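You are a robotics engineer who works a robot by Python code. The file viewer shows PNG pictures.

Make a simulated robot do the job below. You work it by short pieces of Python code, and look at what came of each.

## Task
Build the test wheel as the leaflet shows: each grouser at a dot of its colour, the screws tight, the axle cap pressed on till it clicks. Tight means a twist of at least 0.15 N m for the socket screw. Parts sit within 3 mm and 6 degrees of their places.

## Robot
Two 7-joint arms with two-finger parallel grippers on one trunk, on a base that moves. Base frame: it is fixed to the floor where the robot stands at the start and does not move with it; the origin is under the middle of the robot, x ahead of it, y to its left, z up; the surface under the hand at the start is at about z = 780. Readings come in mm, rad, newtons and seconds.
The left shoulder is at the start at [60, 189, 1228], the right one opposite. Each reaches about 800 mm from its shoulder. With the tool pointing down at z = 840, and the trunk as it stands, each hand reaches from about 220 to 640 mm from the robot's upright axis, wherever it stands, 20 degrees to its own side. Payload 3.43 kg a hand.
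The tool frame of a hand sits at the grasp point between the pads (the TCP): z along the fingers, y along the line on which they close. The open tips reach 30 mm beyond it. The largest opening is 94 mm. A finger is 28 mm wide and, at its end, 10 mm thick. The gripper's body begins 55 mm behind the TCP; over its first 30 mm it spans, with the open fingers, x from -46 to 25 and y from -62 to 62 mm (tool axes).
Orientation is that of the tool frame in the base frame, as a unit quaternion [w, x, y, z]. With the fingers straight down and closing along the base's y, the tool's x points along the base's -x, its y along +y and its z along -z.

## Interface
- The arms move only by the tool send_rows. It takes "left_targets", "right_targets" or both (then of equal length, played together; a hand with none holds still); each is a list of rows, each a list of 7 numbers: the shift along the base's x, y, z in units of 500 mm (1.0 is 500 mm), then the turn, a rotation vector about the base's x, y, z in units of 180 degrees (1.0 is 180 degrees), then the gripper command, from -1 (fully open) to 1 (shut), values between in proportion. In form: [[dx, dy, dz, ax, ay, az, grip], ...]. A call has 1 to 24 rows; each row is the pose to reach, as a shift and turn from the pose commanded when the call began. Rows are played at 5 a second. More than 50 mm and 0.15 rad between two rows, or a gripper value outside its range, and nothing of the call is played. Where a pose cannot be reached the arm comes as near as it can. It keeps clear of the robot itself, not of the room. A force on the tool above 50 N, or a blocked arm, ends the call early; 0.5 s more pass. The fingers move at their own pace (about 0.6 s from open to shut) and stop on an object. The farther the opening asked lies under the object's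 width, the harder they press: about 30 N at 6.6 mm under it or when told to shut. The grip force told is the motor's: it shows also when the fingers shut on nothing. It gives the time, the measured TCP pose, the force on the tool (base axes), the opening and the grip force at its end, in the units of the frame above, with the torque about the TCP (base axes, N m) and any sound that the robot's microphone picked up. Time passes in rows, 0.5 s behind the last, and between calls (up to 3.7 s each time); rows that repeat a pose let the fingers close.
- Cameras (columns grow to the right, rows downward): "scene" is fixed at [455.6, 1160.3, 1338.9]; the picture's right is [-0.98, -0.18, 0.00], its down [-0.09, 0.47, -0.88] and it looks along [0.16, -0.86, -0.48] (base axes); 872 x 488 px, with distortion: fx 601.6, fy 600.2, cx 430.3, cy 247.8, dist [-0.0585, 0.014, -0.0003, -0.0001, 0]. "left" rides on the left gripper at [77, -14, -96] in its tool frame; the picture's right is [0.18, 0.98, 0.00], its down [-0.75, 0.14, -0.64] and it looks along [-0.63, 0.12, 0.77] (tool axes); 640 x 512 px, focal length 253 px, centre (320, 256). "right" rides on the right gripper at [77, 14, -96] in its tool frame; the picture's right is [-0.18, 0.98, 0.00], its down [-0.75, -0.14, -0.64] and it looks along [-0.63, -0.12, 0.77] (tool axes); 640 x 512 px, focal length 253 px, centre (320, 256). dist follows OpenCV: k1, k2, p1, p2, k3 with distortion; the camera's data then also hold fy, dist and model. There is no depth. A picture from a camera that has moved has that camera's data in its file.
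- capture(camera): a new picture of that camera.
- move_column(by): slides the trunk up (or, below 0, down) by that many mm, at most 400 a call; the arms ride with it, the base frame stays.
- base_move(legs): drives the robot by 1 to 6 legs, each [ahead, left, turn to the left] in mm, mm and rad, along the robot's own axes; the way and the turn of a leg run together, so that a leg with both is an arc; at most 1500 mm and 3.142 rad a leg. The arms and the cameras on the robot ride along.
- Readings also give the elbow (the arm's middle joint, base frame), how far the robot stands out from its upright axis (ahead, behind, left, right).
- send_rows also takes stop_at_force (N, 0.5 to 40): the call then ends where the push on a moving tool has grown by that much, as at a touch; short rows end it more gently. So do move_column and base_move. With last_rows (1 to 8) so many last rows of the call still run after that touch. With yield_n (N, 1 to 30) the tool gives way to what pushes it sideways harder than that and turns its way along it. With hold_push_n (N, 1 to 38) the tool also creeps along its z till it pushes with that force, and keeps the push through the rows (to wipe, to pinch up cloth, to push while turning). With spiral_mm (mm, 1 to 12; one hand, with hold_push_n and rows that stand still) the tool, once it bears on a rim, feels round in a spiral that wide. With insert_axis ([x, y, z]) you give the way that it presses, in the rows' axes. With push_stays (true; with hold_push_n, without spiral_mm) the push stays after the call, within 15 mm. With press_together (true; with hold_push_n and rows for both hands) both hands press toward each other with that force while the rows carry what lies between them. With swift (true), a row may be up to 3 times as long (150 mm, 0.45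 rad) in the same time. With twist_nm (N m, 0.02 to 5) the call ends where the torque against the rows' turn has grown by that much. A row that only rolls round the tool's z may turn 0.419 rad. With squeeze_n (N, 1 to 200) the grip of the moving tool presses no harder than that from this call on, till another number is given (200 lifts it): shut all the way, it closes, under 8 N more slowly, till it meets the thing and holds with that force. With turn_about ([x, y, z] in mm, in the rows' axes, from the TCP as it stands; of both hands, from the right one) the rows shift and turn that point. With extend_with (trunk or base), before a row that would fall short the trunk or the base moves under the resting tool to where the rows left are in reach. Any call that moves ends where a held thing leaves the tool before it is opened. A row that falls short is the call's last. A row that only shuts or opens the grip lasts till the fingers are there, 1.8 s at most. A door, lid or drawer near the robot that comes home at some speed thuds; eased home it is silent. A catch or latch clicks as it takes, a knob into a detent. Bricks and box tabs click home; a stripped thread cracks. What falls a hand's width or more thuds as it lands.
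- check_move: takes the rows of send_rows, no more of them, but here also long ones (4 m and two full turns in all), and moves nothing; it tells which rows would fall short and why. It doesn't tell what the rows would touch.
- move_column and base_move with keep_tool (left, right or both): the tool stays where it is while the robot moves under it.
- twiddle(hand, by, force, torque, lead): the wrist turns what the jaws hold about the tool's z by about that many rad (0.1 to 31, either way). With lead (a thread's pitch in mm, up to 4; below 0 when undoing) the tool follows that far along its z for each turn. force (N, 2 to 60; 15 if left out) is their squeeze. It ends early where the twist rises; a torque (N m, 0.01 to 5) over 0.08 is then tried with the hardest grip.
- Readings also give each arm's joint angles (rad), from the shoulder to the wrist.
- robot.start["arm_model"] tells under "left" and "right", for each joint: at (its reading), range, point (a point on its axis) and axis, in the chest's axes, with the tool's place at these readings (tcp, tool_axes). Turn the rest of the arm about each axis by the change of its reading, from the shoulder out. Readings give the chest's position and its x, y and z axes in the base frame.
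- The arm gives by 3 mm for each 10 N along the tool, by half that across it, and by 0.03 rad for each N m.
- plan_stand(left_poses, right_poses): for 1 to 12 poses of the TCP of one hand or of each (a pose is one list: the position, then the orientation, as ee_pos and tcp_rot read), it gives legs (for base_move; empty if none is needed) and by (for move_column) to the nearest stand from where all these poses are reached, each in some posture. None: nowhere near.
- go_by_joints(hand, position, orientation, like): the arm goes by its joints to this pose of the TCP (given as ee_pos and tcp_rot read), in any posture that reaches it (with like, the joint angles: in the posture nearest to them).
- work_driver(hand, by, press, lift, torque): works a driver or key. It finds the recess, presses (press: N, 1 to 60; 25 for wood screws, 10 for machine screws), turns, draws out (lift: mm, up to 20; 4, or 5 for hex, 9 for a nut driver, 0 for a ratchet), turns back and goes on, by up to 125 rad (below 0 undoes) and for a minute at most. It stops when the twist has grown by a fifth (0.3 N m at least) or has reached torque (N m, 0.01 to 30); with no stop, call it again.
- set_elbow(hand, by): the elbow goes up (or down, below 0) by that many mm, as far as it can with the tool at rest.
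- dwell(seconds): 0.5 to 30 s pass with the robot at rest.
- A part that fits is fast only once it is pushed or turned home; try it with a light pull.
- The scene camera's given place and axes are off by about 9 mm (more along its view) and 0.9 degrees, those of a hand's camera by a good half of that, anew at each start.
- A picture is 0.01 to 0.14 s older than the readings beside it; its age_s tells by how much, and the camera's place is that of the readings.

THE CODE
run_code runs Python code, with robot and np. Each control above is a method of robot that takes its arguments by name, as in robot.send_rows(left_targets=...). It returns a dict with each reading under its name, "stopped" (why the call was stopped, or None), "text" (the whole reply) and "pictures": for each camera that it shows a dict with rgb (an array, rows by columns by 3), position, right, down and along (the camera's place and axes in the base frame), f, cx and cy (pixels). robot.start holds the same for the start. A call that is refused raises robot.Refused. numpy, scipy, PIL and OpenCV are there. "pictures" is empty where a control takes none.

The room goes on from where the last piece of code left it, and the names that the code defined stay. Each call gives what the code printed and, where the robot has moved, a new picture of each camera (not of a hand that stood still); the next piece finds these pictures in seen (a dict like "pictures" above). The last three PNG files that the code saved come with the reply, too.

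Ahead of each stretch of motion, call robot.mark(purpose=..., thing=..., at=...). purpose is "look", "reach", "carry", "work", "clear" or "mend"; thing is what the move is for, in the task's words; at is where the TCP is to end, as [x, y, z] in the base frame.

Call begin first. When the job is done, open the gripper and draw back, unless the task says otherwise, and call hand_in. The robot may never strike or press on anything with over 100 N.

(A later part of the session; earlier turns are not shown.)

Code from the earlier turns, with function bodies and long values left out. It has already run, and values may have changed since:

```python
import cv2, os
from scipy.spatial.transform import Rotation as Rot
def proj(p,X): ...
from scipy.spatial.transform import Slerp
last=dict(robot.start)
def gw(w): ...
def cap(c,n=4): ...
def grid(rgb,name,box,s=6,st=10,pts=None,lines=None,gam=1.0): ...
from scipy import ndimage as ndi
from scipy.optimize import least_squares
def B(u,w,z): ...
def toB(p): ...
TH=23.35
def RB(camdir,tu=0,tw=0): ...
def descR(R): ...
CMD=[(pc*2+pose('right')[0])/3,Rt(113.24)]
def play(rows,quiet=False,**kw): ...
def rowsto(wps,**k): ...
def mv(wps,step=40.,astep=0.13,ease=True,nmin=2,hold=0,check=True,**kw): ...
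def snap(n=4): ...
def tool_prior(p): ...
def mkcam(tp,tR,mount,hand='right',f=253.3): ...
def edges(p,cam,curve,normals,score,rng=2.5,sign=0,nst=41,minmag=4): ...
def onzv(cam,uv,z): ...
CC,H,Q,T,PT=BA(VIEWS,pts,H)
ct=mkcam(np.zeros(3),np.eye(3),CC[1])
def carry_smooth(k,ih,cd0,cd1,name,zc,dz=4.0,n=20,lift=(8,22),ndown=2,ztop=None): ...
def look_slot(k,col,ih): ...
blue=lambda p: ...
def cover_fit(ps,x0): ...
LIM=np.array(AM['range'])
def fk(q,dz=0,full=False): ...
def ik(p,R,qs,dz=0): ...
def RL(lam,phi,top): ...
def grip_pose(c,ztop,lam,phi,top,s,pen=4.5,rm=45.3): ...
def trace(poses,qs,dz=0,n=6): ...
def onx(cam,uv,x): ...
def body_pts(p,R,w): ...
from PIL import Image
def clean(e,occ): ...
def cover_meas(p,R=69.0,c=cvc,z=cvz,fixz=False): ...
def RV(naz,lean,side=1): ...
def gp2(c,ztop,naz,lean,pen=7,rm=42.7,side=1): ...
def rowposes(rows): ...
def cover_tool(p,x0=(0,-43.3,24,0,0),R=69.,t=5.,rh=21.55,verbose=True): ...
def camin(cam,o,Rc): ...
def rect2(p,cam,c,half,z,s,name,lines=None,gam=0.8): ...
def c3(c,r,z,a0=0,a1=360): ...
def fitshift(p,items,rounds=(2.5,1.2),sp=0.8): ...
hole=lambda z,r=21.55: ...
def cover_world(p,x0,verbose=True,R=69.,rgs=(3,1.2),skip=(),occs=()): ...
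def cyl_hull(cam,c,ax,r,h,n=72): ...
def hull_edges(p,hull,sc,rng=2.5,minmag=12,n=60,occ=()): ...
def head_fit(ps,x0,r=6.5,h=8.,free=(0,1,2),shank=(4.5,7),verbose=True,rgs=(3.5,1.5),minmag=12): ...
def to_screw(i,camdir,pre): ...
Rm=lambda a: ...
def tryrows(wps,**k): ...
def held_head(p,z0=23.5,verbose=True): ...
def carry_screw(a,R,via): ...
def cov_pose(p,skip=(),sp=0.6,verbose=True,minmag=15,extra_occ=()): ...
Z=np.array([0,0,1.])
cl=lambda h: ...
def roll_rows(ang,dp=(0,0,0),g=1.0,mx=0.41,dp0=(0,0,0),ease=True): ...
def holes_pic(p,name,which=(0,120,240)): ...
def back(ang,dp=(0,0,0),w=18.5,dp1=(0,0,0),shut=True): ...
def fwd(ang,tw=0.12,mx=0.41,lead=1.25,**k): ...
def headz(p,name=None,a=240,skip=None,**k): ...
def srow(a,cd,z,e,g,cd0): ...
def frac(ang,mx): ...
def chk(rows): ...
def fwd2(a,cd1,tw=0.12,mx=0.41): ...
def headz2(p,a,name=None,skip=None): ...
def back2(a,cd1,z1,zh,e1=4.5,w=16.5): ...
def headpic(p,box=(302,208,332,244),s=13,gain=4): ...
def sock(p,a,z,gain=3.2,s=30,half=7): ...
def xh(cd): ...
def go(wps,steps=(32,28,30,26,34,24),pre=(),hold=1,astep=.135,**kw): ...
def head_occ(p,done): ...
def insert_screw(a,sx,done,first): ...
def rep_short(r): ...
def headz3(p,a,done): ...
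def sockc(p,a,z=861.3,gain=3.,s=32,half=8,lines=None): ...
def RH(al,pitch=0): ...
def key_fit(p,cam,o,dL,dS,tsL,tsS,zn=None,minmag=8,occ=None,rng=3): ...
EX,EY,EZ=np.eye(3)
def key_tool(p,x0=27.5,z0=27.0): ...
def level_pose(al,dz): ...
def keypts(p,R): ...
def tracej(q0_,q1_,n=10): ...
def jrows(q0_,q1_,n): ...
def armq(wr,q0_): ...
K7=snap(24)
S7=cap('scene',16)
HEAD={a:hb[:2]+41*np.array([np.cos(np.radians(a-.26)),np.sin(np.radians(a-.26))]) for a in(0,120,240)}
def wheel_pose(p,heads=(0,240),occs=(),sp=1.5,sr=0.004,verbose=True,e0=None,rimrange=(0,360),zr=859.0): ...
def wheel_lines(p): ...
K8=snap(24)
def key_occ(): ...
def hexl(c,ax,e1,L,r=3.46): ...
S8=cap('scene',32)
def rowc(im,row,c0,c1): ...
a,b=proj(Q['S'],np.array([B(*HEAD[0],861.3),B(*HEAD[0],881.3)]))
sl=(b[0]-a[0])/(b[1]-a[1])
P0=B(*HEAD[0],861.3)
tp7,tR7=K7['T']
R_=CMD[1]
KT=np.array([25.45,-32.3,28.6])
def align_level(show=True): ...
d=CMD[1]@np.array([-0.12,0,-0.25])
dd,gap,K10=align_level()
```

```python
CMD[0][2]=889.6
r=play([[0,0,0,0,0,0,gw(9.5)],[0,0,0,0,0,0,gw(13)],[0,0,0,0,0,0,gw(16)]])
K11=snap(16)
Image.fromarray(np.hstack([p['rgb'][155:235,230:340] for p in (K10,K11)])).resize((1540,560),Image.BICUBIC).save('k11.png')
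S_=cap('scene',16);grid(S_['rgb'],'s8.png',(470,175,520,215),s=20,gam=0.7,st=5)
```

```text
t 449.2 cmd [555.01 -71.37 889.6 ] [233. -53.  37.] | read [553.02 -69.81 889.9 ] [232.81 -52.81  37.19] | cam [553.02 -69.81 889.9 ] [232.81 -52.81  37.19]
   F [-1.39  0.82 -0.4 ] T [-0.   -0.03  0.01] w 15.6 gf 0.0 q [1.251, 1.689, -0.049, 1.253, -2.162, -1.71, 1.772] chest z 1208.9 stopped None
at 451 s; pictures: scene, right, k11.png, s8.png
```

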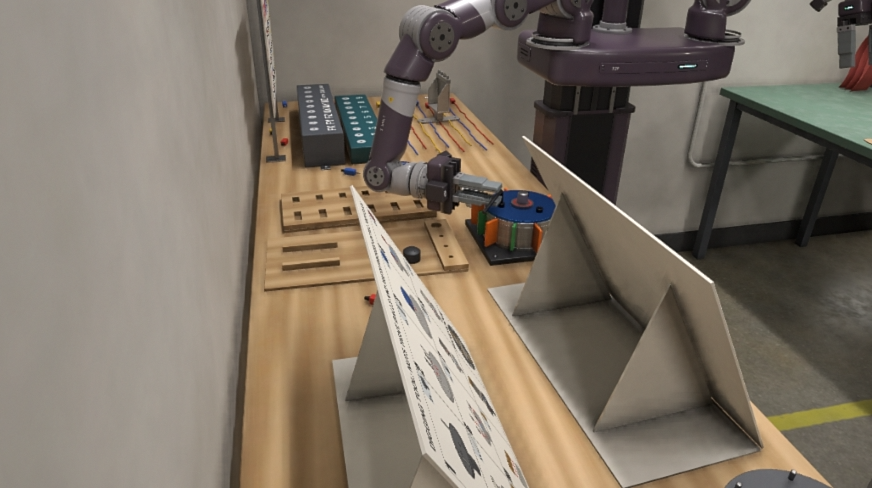

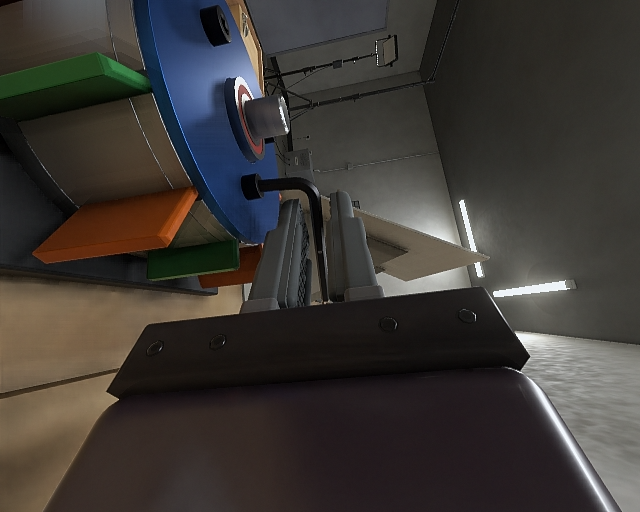

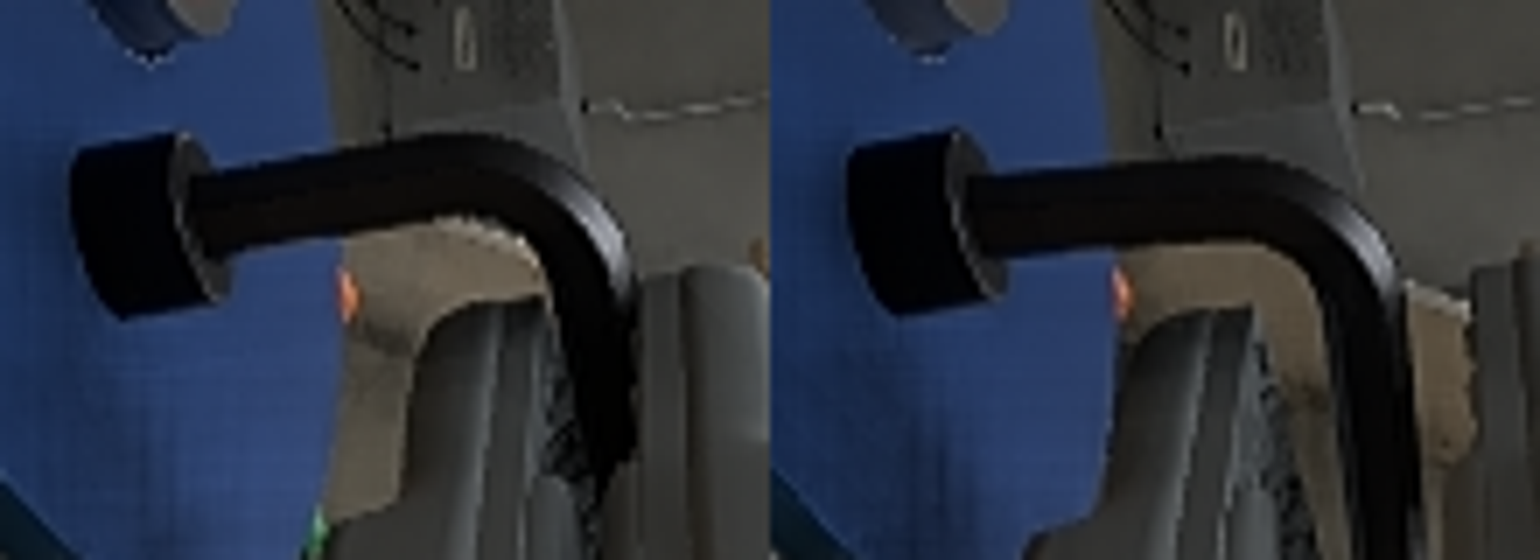

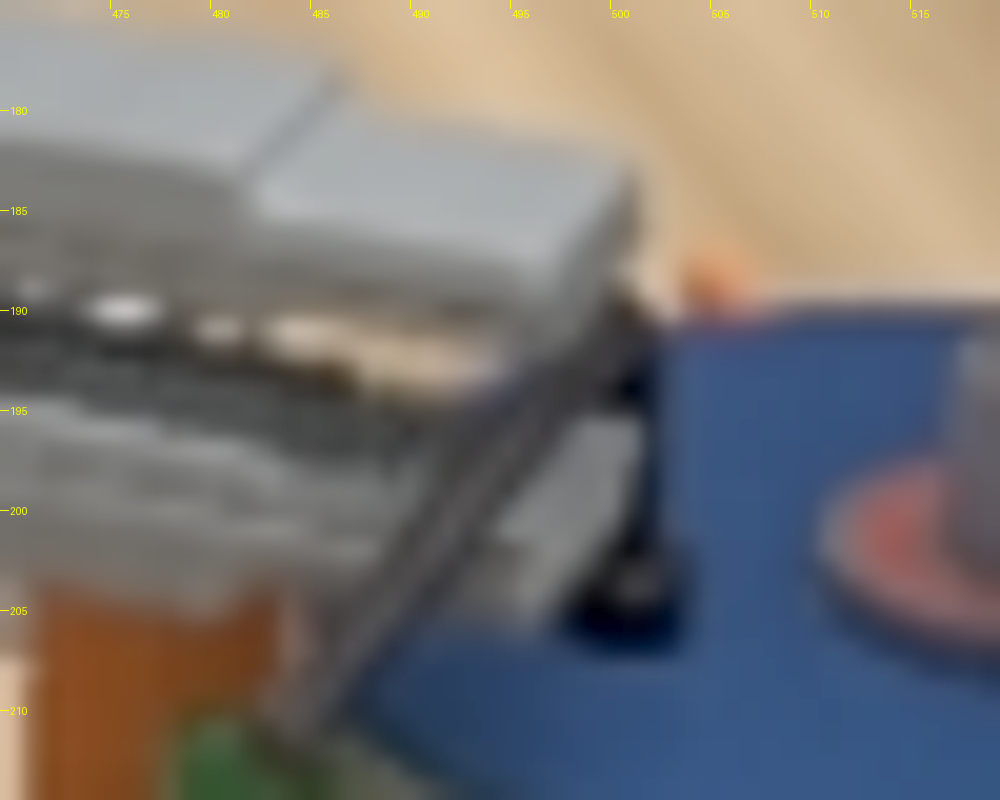

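```python
def tilt_level(p):
    sc=p['rgb'][...,2].astype(float);ys=np.arange(-25,-16,0.5);C_=np.c_[0*ys+25.0,ys,0*ys+KT[2]];N=np.tile(EX,(len(ys),1));ks=[]
    for sg in(1,-1):
        X=onzv(ct,edges(p,ct,C_+sg*3.4*N,sg*N,sc,2.5,1,minmag=4)[:,:2],KT[2]);ks.append(np.polyfit(X[:,1],X[:,0],1))
    k=(ks[0]+ks[1])/2;print('tilt %.1f x(-20)=%.2f'%(np.degrees(k[0]),np.polyval(k,-20)))
tilt_level(K10);tilt_level(K11)
r=play([[0,0,0,0,0,0,gw(19.5)],[0,0,0,0,0,0,gw(21)]])
K12=snap(16);tilt_level(K12)
Image.fromarray(np.hstack([p['rgb'][155:305,230:360] for p in (K11,K12)])).resize((1560,900),Image.BICUBIC).save('k11.png')
```

```text
tilt -1.5 x(-20)=25.64
tilt -5.2 x(-20)=24.76
t 451.6 cmd [555.01 -71.37 889.6 ] [233. -53.  37.] | read [553.44 -70.1  890.3 ] [232.81 -52.81  37.19] | cam [553.44 -70.1  890.3 ] [232.81 -52.81  37.19]
   F [ 0.4  -0.83  0.2 ] T [-0.01 -0.01  0.03] w 19.4 gf 0.1 q [1.253, 1.689, -0.049, 1.253, -2.162, -1.712, 1.772] chest z 1208.9 stopped None
tilt -4.9 x(-20)=24.85
at 452 s; pictures: scene, right, k11.png
```

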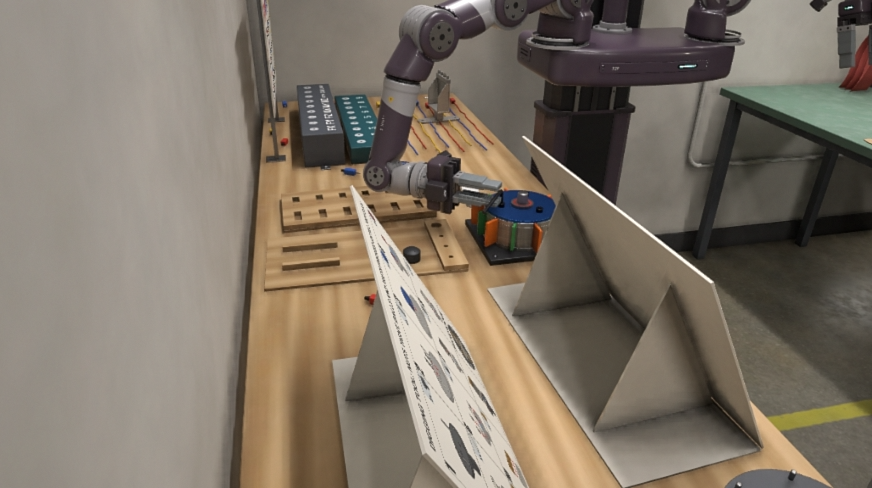

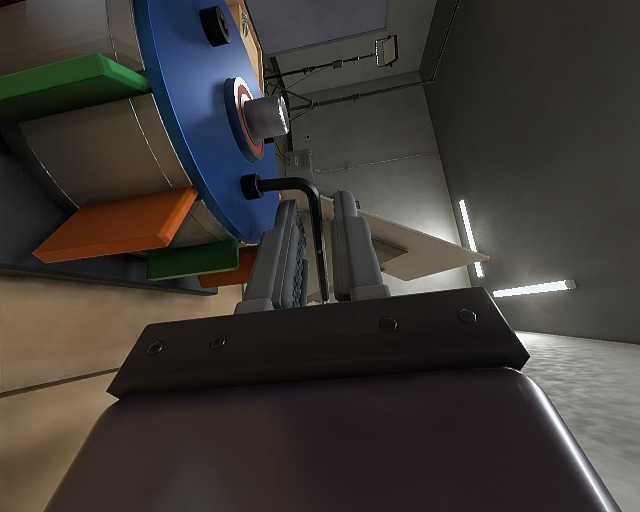

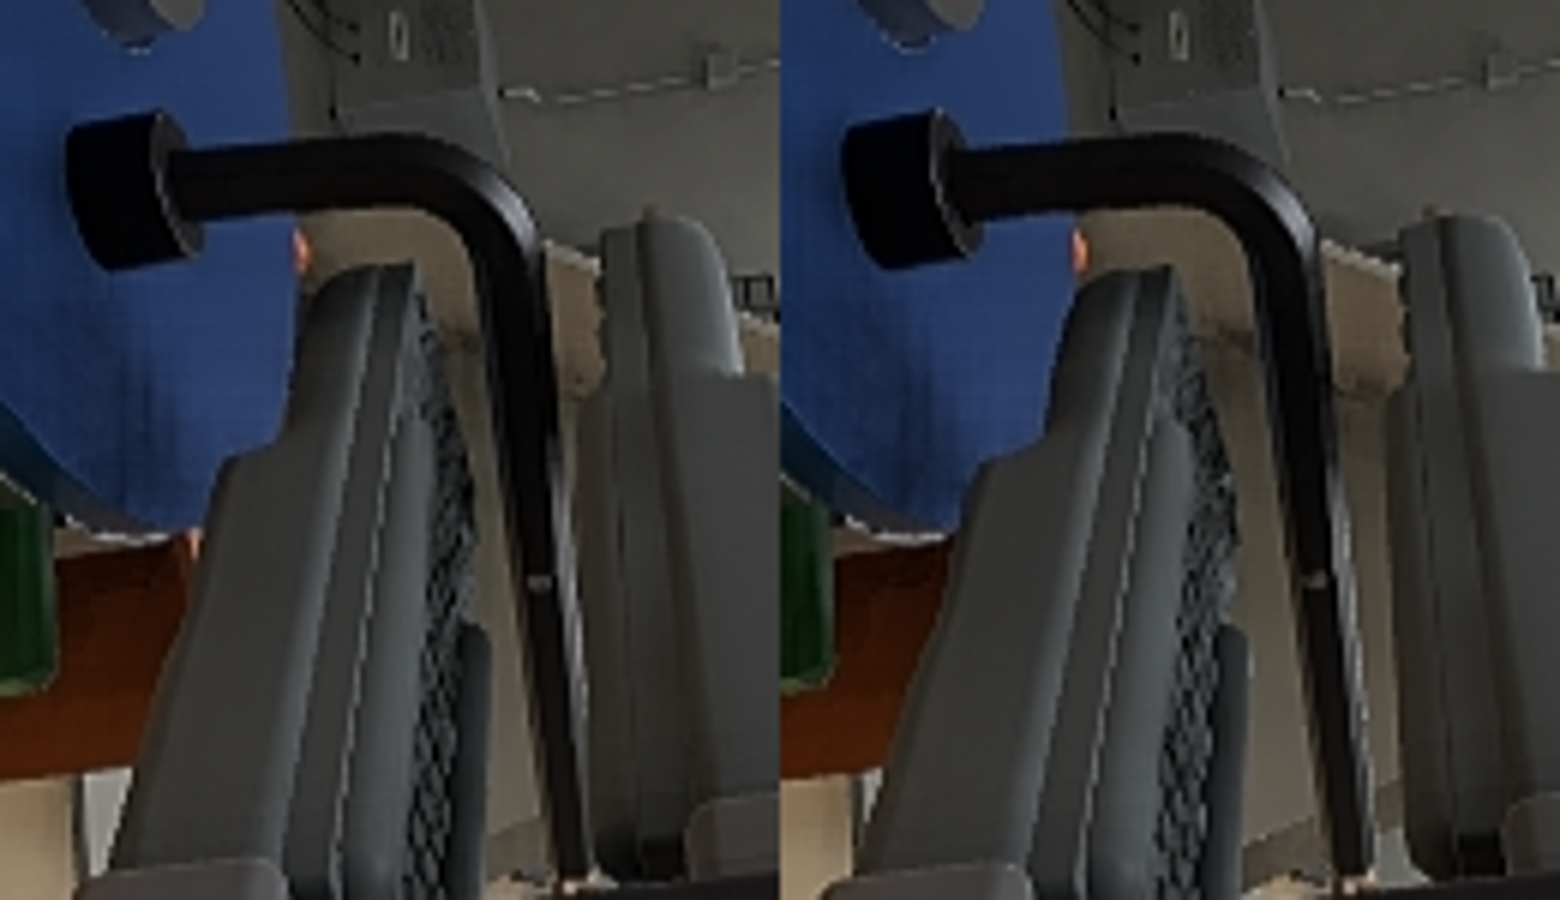

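```python
TILT=4.0
Lk=xh(52.8);ax_t=np.cross([0,0,1.],Lk)  # tilting about this axis sends the top toward the long arm
Rt4=Rot.from_rotvec(np.radians(TILT)*ax_t).as_matrix()
Rg=Rt4@RB(232.8);SK=B(*HEAD[0],859.0);corner=SK+Rt4@np.array([0,0,30.0])
pg=corner-Rg@np.array([5,0,17.]);ph=corner-Rg@np.array([5,0,44.])
print(toB(pg),toB(ph),descR(Rg))
robot.mark(purpose="reach",thing="hex key for the socket screws",at=[float(v) for v in pg])
sl_=Slerp([0,1],Rot.from_matrix([CMD[1],Rg]));c0=CMD[1].T@(corner-CMD[0]);print(c0)
wps=[(CMD[0]-14*CMD[1][:,2],CMD[1],gw(20))]
for f in (0.15,0.35,0.55,0.75,0.9,1.0):
    R_=sl_([f])[0].as_matrix();wps.append((corner-R_@np.array([c0[0]+(5-c0[0])*f,0,44+5*np.sin(np.pi*f)]),R_,gw(20)))
rows=rowsto(wps,step=16,astep=0.125);print(len(rows),robot.check_move(right_targets=rows)['text'][:300])
qs=np.array(last['right_joint angles'])
for (p_,R_,w_),(q,e) in list(zip(rowposes(rows),trace([a[:2] for a in rowposes(rows)],qs,n=1)))[::2]: print(toB(p_).round(),q.round(2),round(e,1),body_pts(p_,R_,20)[:,2].min().round())
```

```text
[521.91 -67.7  905.54] [523.05 -66.2  932.47] [232.8   -2.42  -3.19]
[23.17 -0.67 28.66]
16 right hand would fall short: row 16 (row 16: joint 5 at its end (1 is at the shoulder); short by 3.0 mm and 0.07 rad; another posture of the arm reaches the last pose; with extend_with the robot looks for a place from which the rows are in reach)
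[560. -75. 890.] [ 1.26  1.52  0.36  0.93 -2.17 -1.76  1.84] 0.0 828.0
[566. -82. 896.] [ 1.28  1.31  0.55  0.92 -2.23 -1.63  1.86] 0.0 844.0
[564. -83. 907.] [ 1.25  1.1   0.57  1.16 -2.27 -1.37  1.85] 0.0 870.0
[560. -82. 917.] [ 1.19  0.92  0.56  1.37 -2.29 -1.12  1.88] 0.0 883.0
[553. -80. 925.] [ 1.11  0.76  0.56  1.54 -2.32 -0.88  1.95] 0.0 889.0
[543. -75. 930.] [ 0.98  0.64  0.55  1.68 -2.37 -0.64  2.1 ] 0.0 894.0
[534. -71. 933.] [ 0.83  0.57  0.54  1.78 -2.57 -0.43  2.42] 0.0 898.0
[525. -67. 933.] [ 0.7   0.94 -0.21  2.26 -2.86 -0.22  2.82] 6.8 901.0
at 452 s; pictures: scene
```

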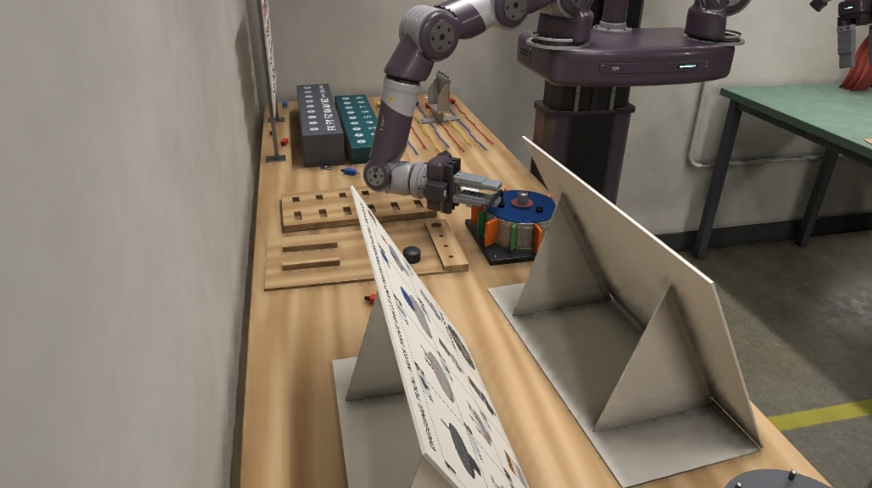

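```python
from PIL import Image
p=cap('right',2);s=cap('scene',2)
Image.fromarray(p['rgb']).resize((1280,1024),Image.LANCZOS).save('a.png')
Image.fromarray(s['rgb']).resize((1744,976),Image.LANCZOS).save('b.png')
print(LIM.round(2))
for w_ in wps: print(toB(w_[0]).round(1), toB(w_[1][:,2]).round(2), toB(w_[1][:,0]).round(2), w_[2:])
print(toB(ph),toB(pg),descR(Rg),TH)
print(HEAD)
```

```text
[[-2.25  2.25]
 [-0.31  2.71]
 [-0.45  1.66]
 [ 0.03  2.57]
 [-2.86  2.86]
 [-2.01  0.96]
 [-3.    3.  ]]
[566.2 -79.8 889.6] [-0.8  0.6  0. ] [-0.6 -0.8 -0. ] (0.574468085106383,)
[566.5 -83.  899.5] [-0.78  0.58 -0.23] [-0.6  -0.8   0.01] (0.574468085106383,)
[561.8 -83.1 913.8] [-0.69  0.49 -0.52] [-0.59 -0.81  0.02] (0.574468085106383,)
[552.5 -79.6 925.6] [-0.54  0.36 -0.76] [-0.59 -0.81  0.04] (0.574468085106383,)
[539.9 -73.9 932.3] [-0.34  0.19 -0.92] [-0.59 -0.8   0.05] (0.574468085106383,)
[529.7 -69.2 933.4] [-0.16  0.04 -0.99] [-0.6  -0.8   0.06] (0.574468085106383,)
[523.  -66.2 932.5] [-0.04 -0.06 -1.  ] [-0.6  -0.79  0.07] (0.574468085106383,)
[523.05 -66.2  932.47] [521.91 -67.7  905.54] [232.8   -2.42  -3.19] 23.35
{0: array([516.91, -74.29]), 120: array([455.57, -38.5 ]), 240: array([ 455.25, -109.51])}
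at 452 s; pictures: a.png, b.png
```

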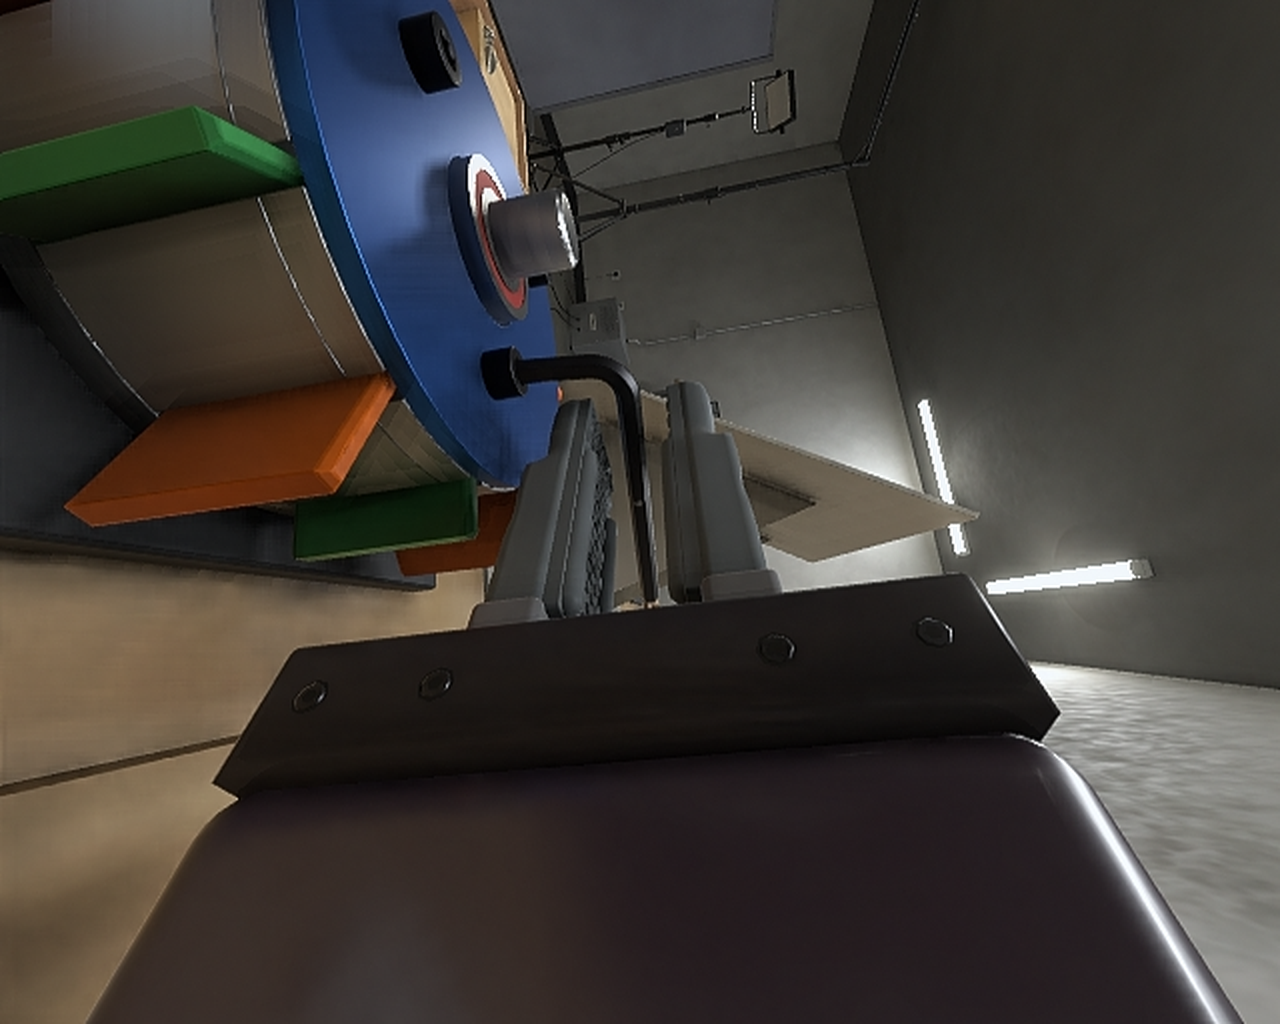

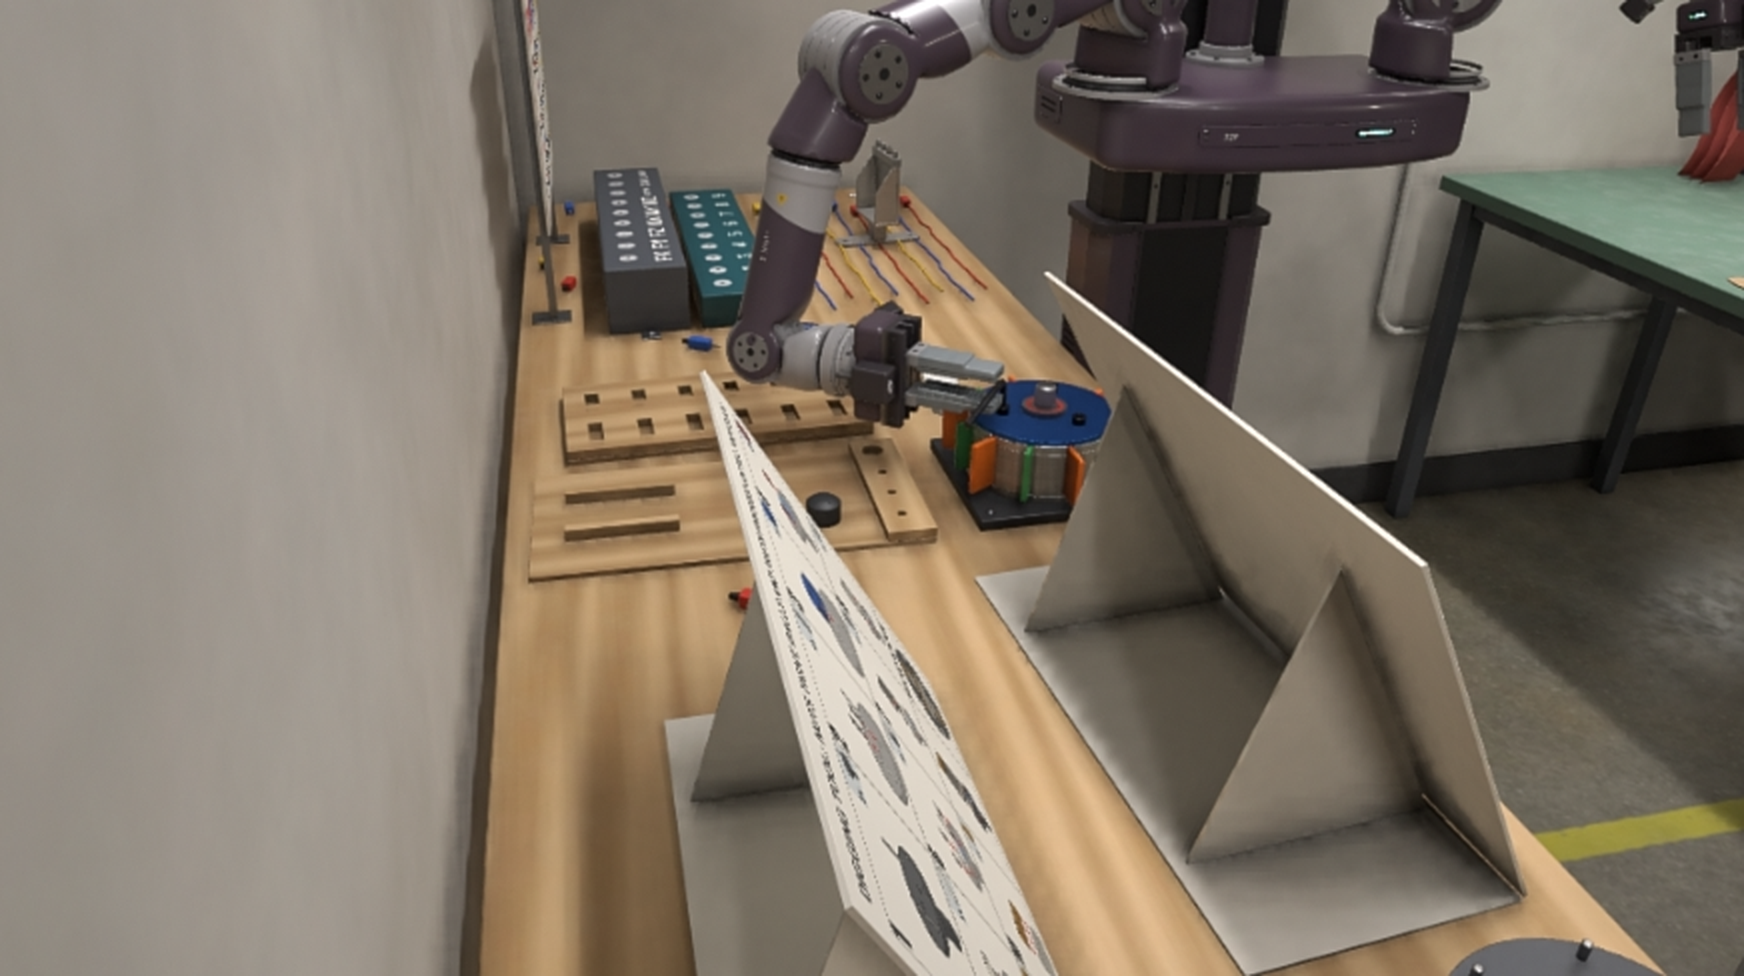

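```python
from scipy.interpolate import PchipInterpolator
qn=np.array(last['right_joint angles'])
qe,e=ik(ph,Rg,np.array([0.66,0.8,0.3,2.0,0,0.05,-0.1]));print(qe.round(2),e)
for q5 in(-1.0,-0.5,0,0.5):
    qq,e=ik(ph,Rg,np.array([0.66,0.8,0.3,2.0,q5,-0.05,-0.1-q5]));print(qq.round(2),e)
for qq,e in trace([(w_[0],w_[1]) for w_ in wps],qn): print(qq.round(2),round(e,2))
# key model points (base frame)
kb=B(*HEAD[0],0)
Lk=xh(52.8)
key=np.array([kb+[0,0,z]+Lk*(z-857)*np.tan(np.radians(4)) for z in np.arange(857,889,2.)]+[kb+[0,0,889]+Lk*(2.2+s)-Z*s*np.sin(np.radians(4)) for s in np.arange(0,91,2.)])
def boxdist(P,lo,hi):
    d=np.maximum(np.maximum(lo-P,P-hi),0);return np.linalg.norm(d,axis=1)
def hand_clear(p,R,w,P):
    T=(P-p)@R
    ds=[boxdist(T,np.array([-14,w/2,-55]),np.array([14,w/2+12,31])).min(),boxdist(T,np.array([-14,-w/2-12,-55]),np.array([14,-w/2,31])).min(),
        boxdist(T,np.array([-46,-62,-125]),np.array([25,62,-55])).min(),boxdist(T,np.array([25,-10,-125]),np.array([102,38,-70])).min()]
    return np.array(ds)
print(hand_clear(CMD[0],CMD[1],20,key)-3.3)
```

```text
[ 0.65  0.59  0.45  1.87 -0.01  0.31  0.  ] 0.0008627294221900757
[ 0.65  0.59  0.44  1.87 -0.01  0.31  0.  ] 0.008187217413497611
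[ 0.65  0.59  0.44  1.87 -0.01  0.31  0.  ] 0.003926329455324253
[ 0.65  0.59  0.45  1.87 -0.01  0.31  0.  ] 0.0010442233755322944
[ 0.65  0.59  0.45  1.87 -0.01  0.31 -0.  ] 0.004892994362283184
[ 1.28  1.47  0.55  0.73 -2.17 -1.8   1.9 ] 0.0
[ 1.27  1.24  0.56  1.   -2.25 -1.55  1.85] 0.0
[ 1.22  0.98  0.56  1.31 -2.29 -1.21  1.86] 0.0
[ 1.1   0.76  0.55  1.55 -2.32 -0.87  1.95] 0.0
[ 0.93  0.6   0.55  1.72 -2.42 -0.56  2.19] 0.0
[ 0.77  0.55  0.54  1.79 -2.73 -0.37  2.63] 0.0
[ 0.69  0.94 -0.21  2.27 -2.86 -0.19  2.83] 12.83
[ 7.91  3.51 80.12 95.37]
at 452 s; pictures: none, as the robot has not moved
```

```python
def armq_tcp(p,qw,q0_,q3):
    f=lambda v:np.r_[fk(np.r_[v,qw])[0]-p,100*(v[2]-q3)]
    return least_squares(f,q0_[:4]).x
p_s=CMD[0].copy();R_s=CMD[1].copy()
pb=p_s-R_s[:,2]*14
def mkpath(t5=0.7,n=12,top=940.,q3e=0.42):
    ts=np.linspace(0,1,n+1)[1:]
    ctrl=np.array([pb,B(567,-82,903),B(556,-79,928),B(538,-72,top),ph+[0,0,2],ph])
    Pp=PchipInterpolator([0,0.15,0.42,0.68,0.92,1],ctrl)
    q_b,_=ik(pb,R_s,qn)
    q5=PchipInterpolator([0,0.15,t5,1],[qn[4],qn[4]+0.08,-0.06,qe[4]])
    q6=PchipInterpolator([0,0.15,t5,1],[qn[5],qn[5]+0.25,-0.28,qe[5]])
    out=[(pb,R_s,gw(20))];qq=qn.copy();qs=[]
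    for t in ts:
        a5=float(q5(t));a6=float(q6(t));a7=qn[6]+(qe[6]-qn[6])*(a5-qn[4])/(qe[4]-qn[4])
        v=armq_tcp(Pp(t),[a5,a6,a7],qq,qn[2]+(q3e-qn[2])*t);qq=np.r_[v,a5,a6,a7];p_,R_=fk(qq);out.append((Pp(t),R_,gw(20+6*min(1,t*2))));qs.append(qq)
    out[-1]=(ph,Rg,gw(20))
    return out,qs
W,qs=mkpath()
for w_,qq in zip(W[1:],qs):
    P_=body_pts(w_[0],w_[1],20)
    print(toB(w_[0]).round(),'z',toB(w_[1][:,2]).round(2),'x',toB(w_[1][:,0]).round(2),qq.round(2),(hand_clear(w_[0],w_[1],(1-w_[2])*47,key)-3.3).round(1),'minz',P_[:,2].min().round(),'maxw',P_[:,1].max().round())
rows=rowsto(W,step=32,astep=.135);print(len(rows))
print(robot.check_move(right_targets=rows[:24])['text'])
```

```text
[567. -81. 897.] z [-0.72  0.69 -0.09] x [-0.69 -0.72  0.01] [ 1.31  1.57 -0.01  1.39 -2.13 -1.58  1.75] [ 16.6  10.3  93.7 108.6] minz 840.0 maxw -49.0
[567. -82. 905.] z [-0.64  0.74 -0.19] x [-0.76 -0.65  0.02] [ 1.34  1.45  0.03  1.55 -2.06 -1.43  1.69] [ 20.5  10.5  93.  107.9] minz 853.0 maxw -48.0
[565. -82. 913.] z [-0.46  0.84 -0.29] x [-0.87 -0.48 -0.02] [ 1.36  1.32  0.07  1.79 -1.86 -1.27  1.52] [ 24.7  10.5  88.4 102.7] minz 869.0 maxw -45.0
[561. -81. 921.] z [-0.23  0.85 -0.47] x [-0.94 -0.32 -0.12] [ 1.33  1.15  0.11  2.06 -1.5  -1.09  1.23] [25.4 12.8 84.8 98.5] minz 888.0 maxw -42.0
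[556. -79. 928.] z [-0.05  0.73 -0.69] x [-0.9  -0.34 -0.29] [ 1.19  0.96  0.15  2.26 -1.08 -0.9   0.88] [20.5 18.8 86.8 99.9] minz 890.0 maxw -41.0
[551. -77. 933.] z [ 0.09  0.54 -0.84] x [-0.77 -0.5  -0.4 ] [ 0.99  0.8   0.19  2.34 -0.65 -0.72  0.53] [ 16.   26.6  89.6 103.2] minz 895.0 maxw -40.0
[545. -75. 938.] z [ 0.17  0.37 -0.91] x [-0.66 -0.64 -0.39] [ 0.82  0.7   0.22  2.33 -0.3  -0.53  0.24] [ 14.9  30.7  92.8 107.3] minz 902.0 maxw -24.0
[539. -72. 940.] z [ 0.18  0.25 -0.95] x [-0.62 -0.72 -0.31] [ 0.72  0.64  0.26  2.27 -0.09 -0.35  0.07] [ 14.9  29.9  96.4 111.4] minz 907.0 maxw -13.0
[533. -70. 939.] z [ 0.13  0.17 -0.98] x [-0.61 -0.76 -0.22] [ 0.69  0.61  0.3   2.19 -0.05 -0.18  0.03] [ 14.3  24.9  98.4 113.4] minz 907.0 maxw -6.0
[526. -67. 937.] z [ 0.07  0.1  -0.99] x [-0.61 -0.79 -0.12] [ 0.67  0.6   0.34  2.09 -0.03 -0.01  0.01] [ 15.1  19.1  98.2 113.7] minz 905.0 maxw 1.0
[523. -66. 935.] z [ 0.01  0.02 -1.  ] x [-0.6  -0.8  -0.02] [ 0.65  0.6   0.38  1.99 -0.01  0.15  0.  ] [ 16.1  16.1  97.1 113.2] minz 904.0 maxw 7.0
[523. -66. 932.] z [-0.04 -0.06 -1.  ] x [-0.6  -0.79  0.07] [ 0.65  0.61  0.42  1.88 -0.01  0.31  0.  ] [ 13.   13.   95.6 112.4] minz 902.0 maxw 15.0
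20
every row is in reach
at 452 s; pictures: scene
```

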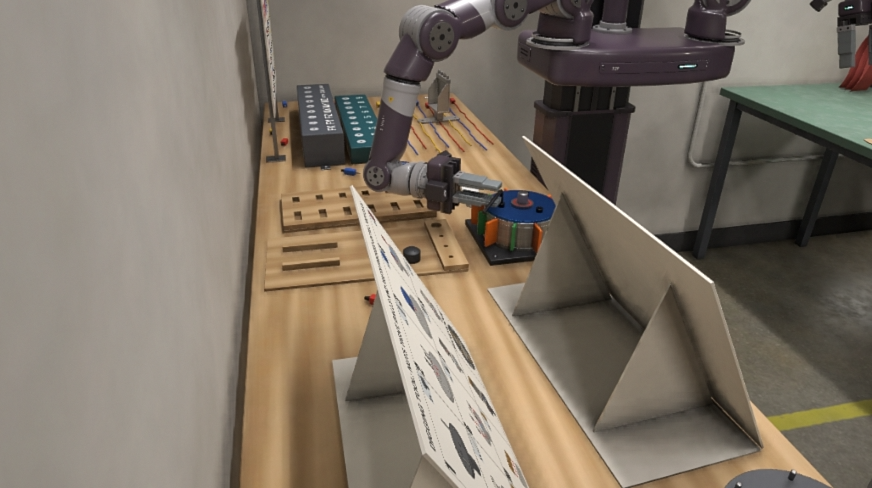

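```python
ps_=[(CMD[0],CMD[1],20.)]+rowposes(rows)
cl_=[]
for (a,Ra,wa),(b,Rb_,wb) in zip(ps_[:-1],ps_[1:]):
    rv=Rot.from_matrix(Rb_@Ra.T).as_rotvec()
    cl_.append(min((hand_clear(a+(b-a)*t,Rot.from_rotvec(rv*t).as_matrix()@Ra,wa+(wb-wa)*t,key)-3.3).min() for t in(.25,.5,.75,1)))
print(np.round(cl_,1))
for a,Ra,wa in ps_[:5]: print(toB(a).round(1),toB(Ra[:,2]).round(2))
assert min(cl_)>3.0 and min(cl_[2:])>8
robot.mark(purpose='reach',thing='hex key',at=pg.tolist())
r=play(rows+[rows[-1]])
p=snap(4);Image.fromarray(p['rgb']).resize((1280,1024),Image.LANCZOS).save('a.png')
```

```text
[ 3.6  9.3 10.  10.  10.1 10.5 11.3 12.6 14.3 16.5 18.7 17.1 15.9 15.3 14.9 14.8 14.1 14.2 14.3 13. ]
[555.  -71.4 889.6] [-0.8  0.6  0. ]
[564.8 -78.8 889.6] [-0.8  0.6  0. ]
[566.8 -80.9 895. ] [-0.74  0.67 -0.07]
[567.  -81.8 901.8] [-0.67  0.73 -0.16]
[566.1 -82.  907.5] [-0.58  0.78 -0.23]
t 456.2 cmd [523.05 -66.2  932.47] [232.8   -2.42  -3.19] | read [521.44 -63.25 933.5 ] [233.18  -2.65  -2.96] | cam [521.44 -63.25 933.5 ] [233.18  -2.65  -2.96]
   F [0.86 0.72 0.5 ] T [ 0.    0.01 -0.01] w 19.4 gf 0.1 q [0.656, 0.742, 0.155, 2.051, 0.017, 0.264, -0.031] chest z 1208.1 stopped None
at 456 s; pictures: scene, right, a.png
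```

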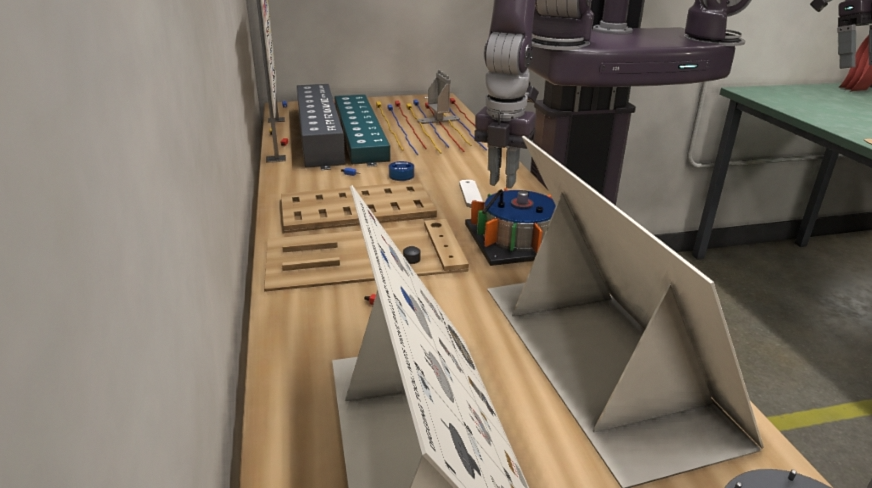

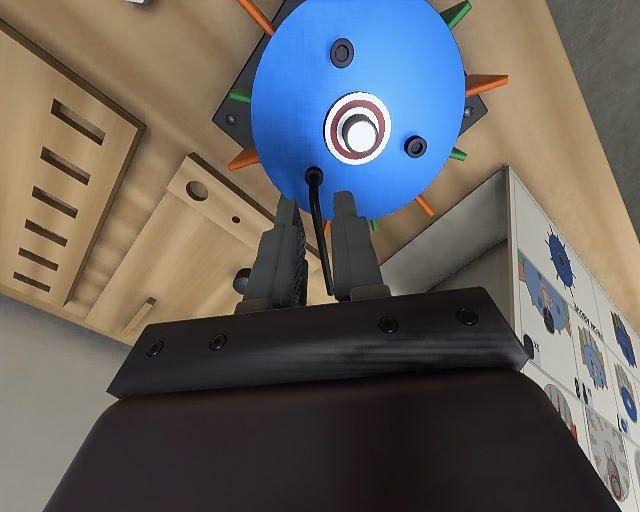

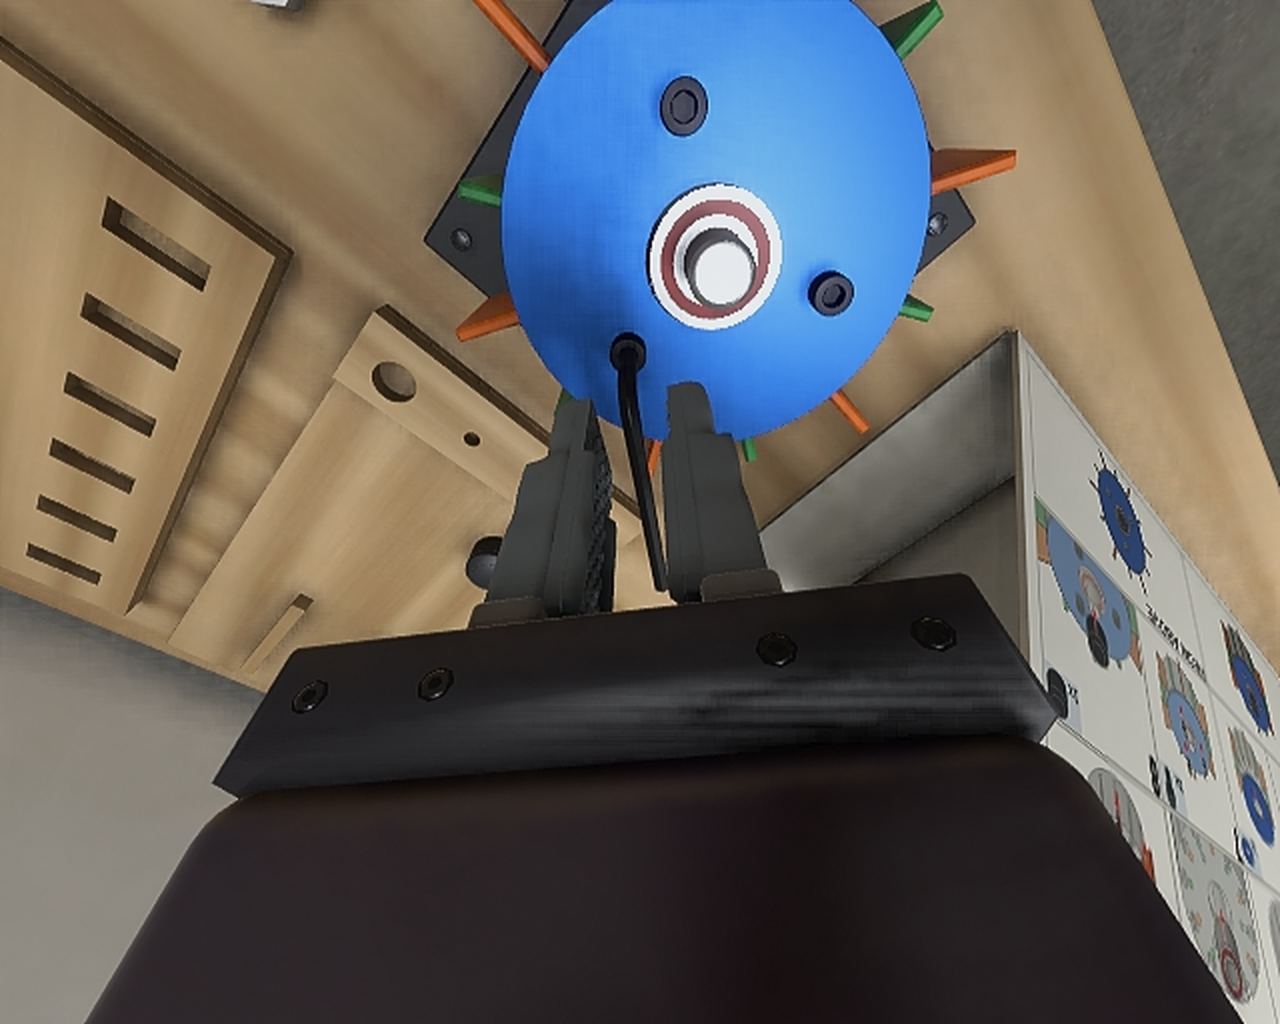

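```python
PK1=p
cam0=mkcam(*tool_prior(p),CC[1])
kocc=cv2.convexHull(np.vstack([proj(cam0,key+d) for d in(xh(143)*6,-xh(143)*6)]).astype(np.float32))
T=wheel_pose(p,heads=(120,240),occs=[kocc])
print('tool',toB(T[0]),descR(T[1]),'cmd',toB(CMD[0]),descR(CMD[1]))
grid(p['rgb'],'a.png',(240,10,480,310),s=4,lines=wheel_lines(p)+[proj(p['cam'],key)],gam=0.7)
print('key in tool',((key[[0,15,16,-1]]-T[0])@T[1]).round(2))
```

```text
pose [521.92 -64.07 934.59] shift [-0.22 -0.74  0.59] turn [-0.14  0.23 -0.03] extra [ 0.12 -0.1   0.22  0.74] [79, 40, 27] [60, 60] med 0.15
tool [521.92 -64.07 934.59] [233.17  -2.85  -3.15] cmd [523.05 -66.2  932.47] [232.8   -2.42  -3.19]
key in tool [[  5.43  -2.64  78.18]
 [  5.55  -2.45  48.11]
 [  5.59  -2.44  46.11]
 [-84.62  -3.01  45.73]]
at 456 s; pictures: a.png
```

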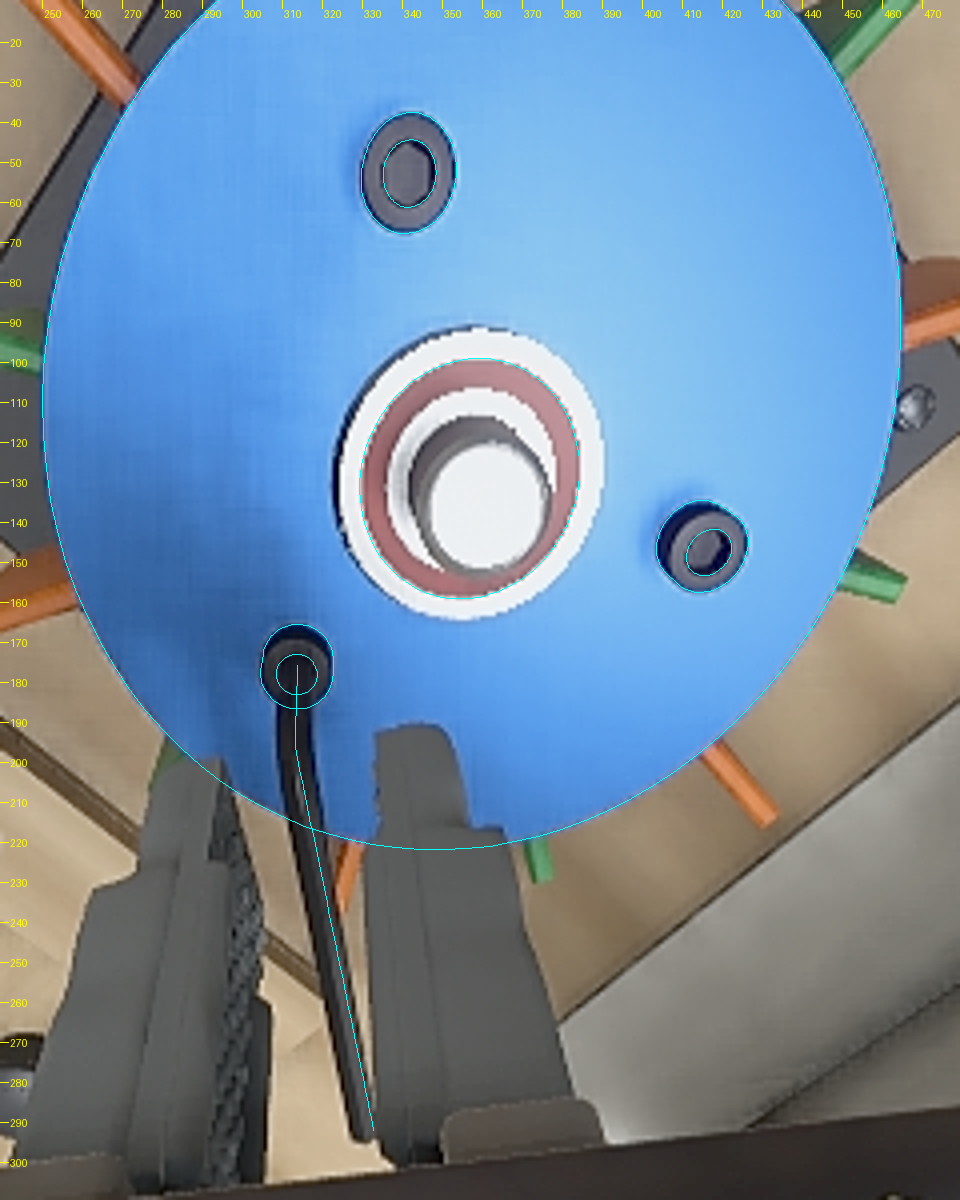

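```python
err=T[0]-CMD[0]
tgt=pg-err*np.array([.5,.5,.3])
rows=rowsto([(tgt+(ph-pg)*0.6,Rg,gw(20)),(tgt,Rg,gw(15))],step=12,astep=.1);rows+=[rows[-1]]
chk(rows);print(len(rows))
r=play(rows,stop_at_force=4)
p=snap(4)
cam0=mkcam(*tool_prior(p),CC[1])
kocc=cv2.convexHull(np.vstack([proj(cam0,key+d) for d in(xh(143)*6,-xh(143)*6)]).astype(np.float32))
T=wheel_pose(p,heads=(120,),occs=[kocc])
print('tool',toB(T[0]),descR(T[1]),'cmd',toB(CMD[0]),descR(CMD[1]))
grid(p['rgb'],'a.png',(230,0,500,320),s=4,lines=wheel_lines(p)+[proj(p['cam'],key)],gam=0.7)
print('key in tool',((key[[0,15,16,-1]]-T[0])@T[1]).round(2))
```

```text
5
t 457.7 cmd [522.47 -68.77 904.9 ] [232.8   -2.42  -3.19] | read [521.92 -67.16 906.  ] [233.18  -2.73  -3.1 ] | cam [521.92 -67.16 906.  ] [233.18  -2.73  -3.1 ]
   F [-0.14  0.17 -0.1 ] T [-0.03  0.    0.02] w 15.8 gf 0.0 q [0.66, 0.813, 0.185, 2.016, 0.021, 0.199, -0.04] chest z 1208.1 stopped None
pose [521.54 -66.82 906.7 ] shift [-0.46 -0.24  0.17] turn [-0.11  0.01  0.42] extra [ 0.31 -0.27 -0.25  0.28] [77, 37, 28] [60] med 0.14
tool [521.54 -66.82 906.7 ] [233.59  -2.69  -3.3 ] cmd [522.47 -68.77 904.9 ] [232.8   -2.42  -3.19]
key in tool [[  5.05  -0.89  50.21]
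 [  5.18  -0.81  20.14]
 [  5.23  -0.8   18.14]
 [-84.98  -2.04  17.72]]
at 458 s; pictures: scene, right, a.png
```

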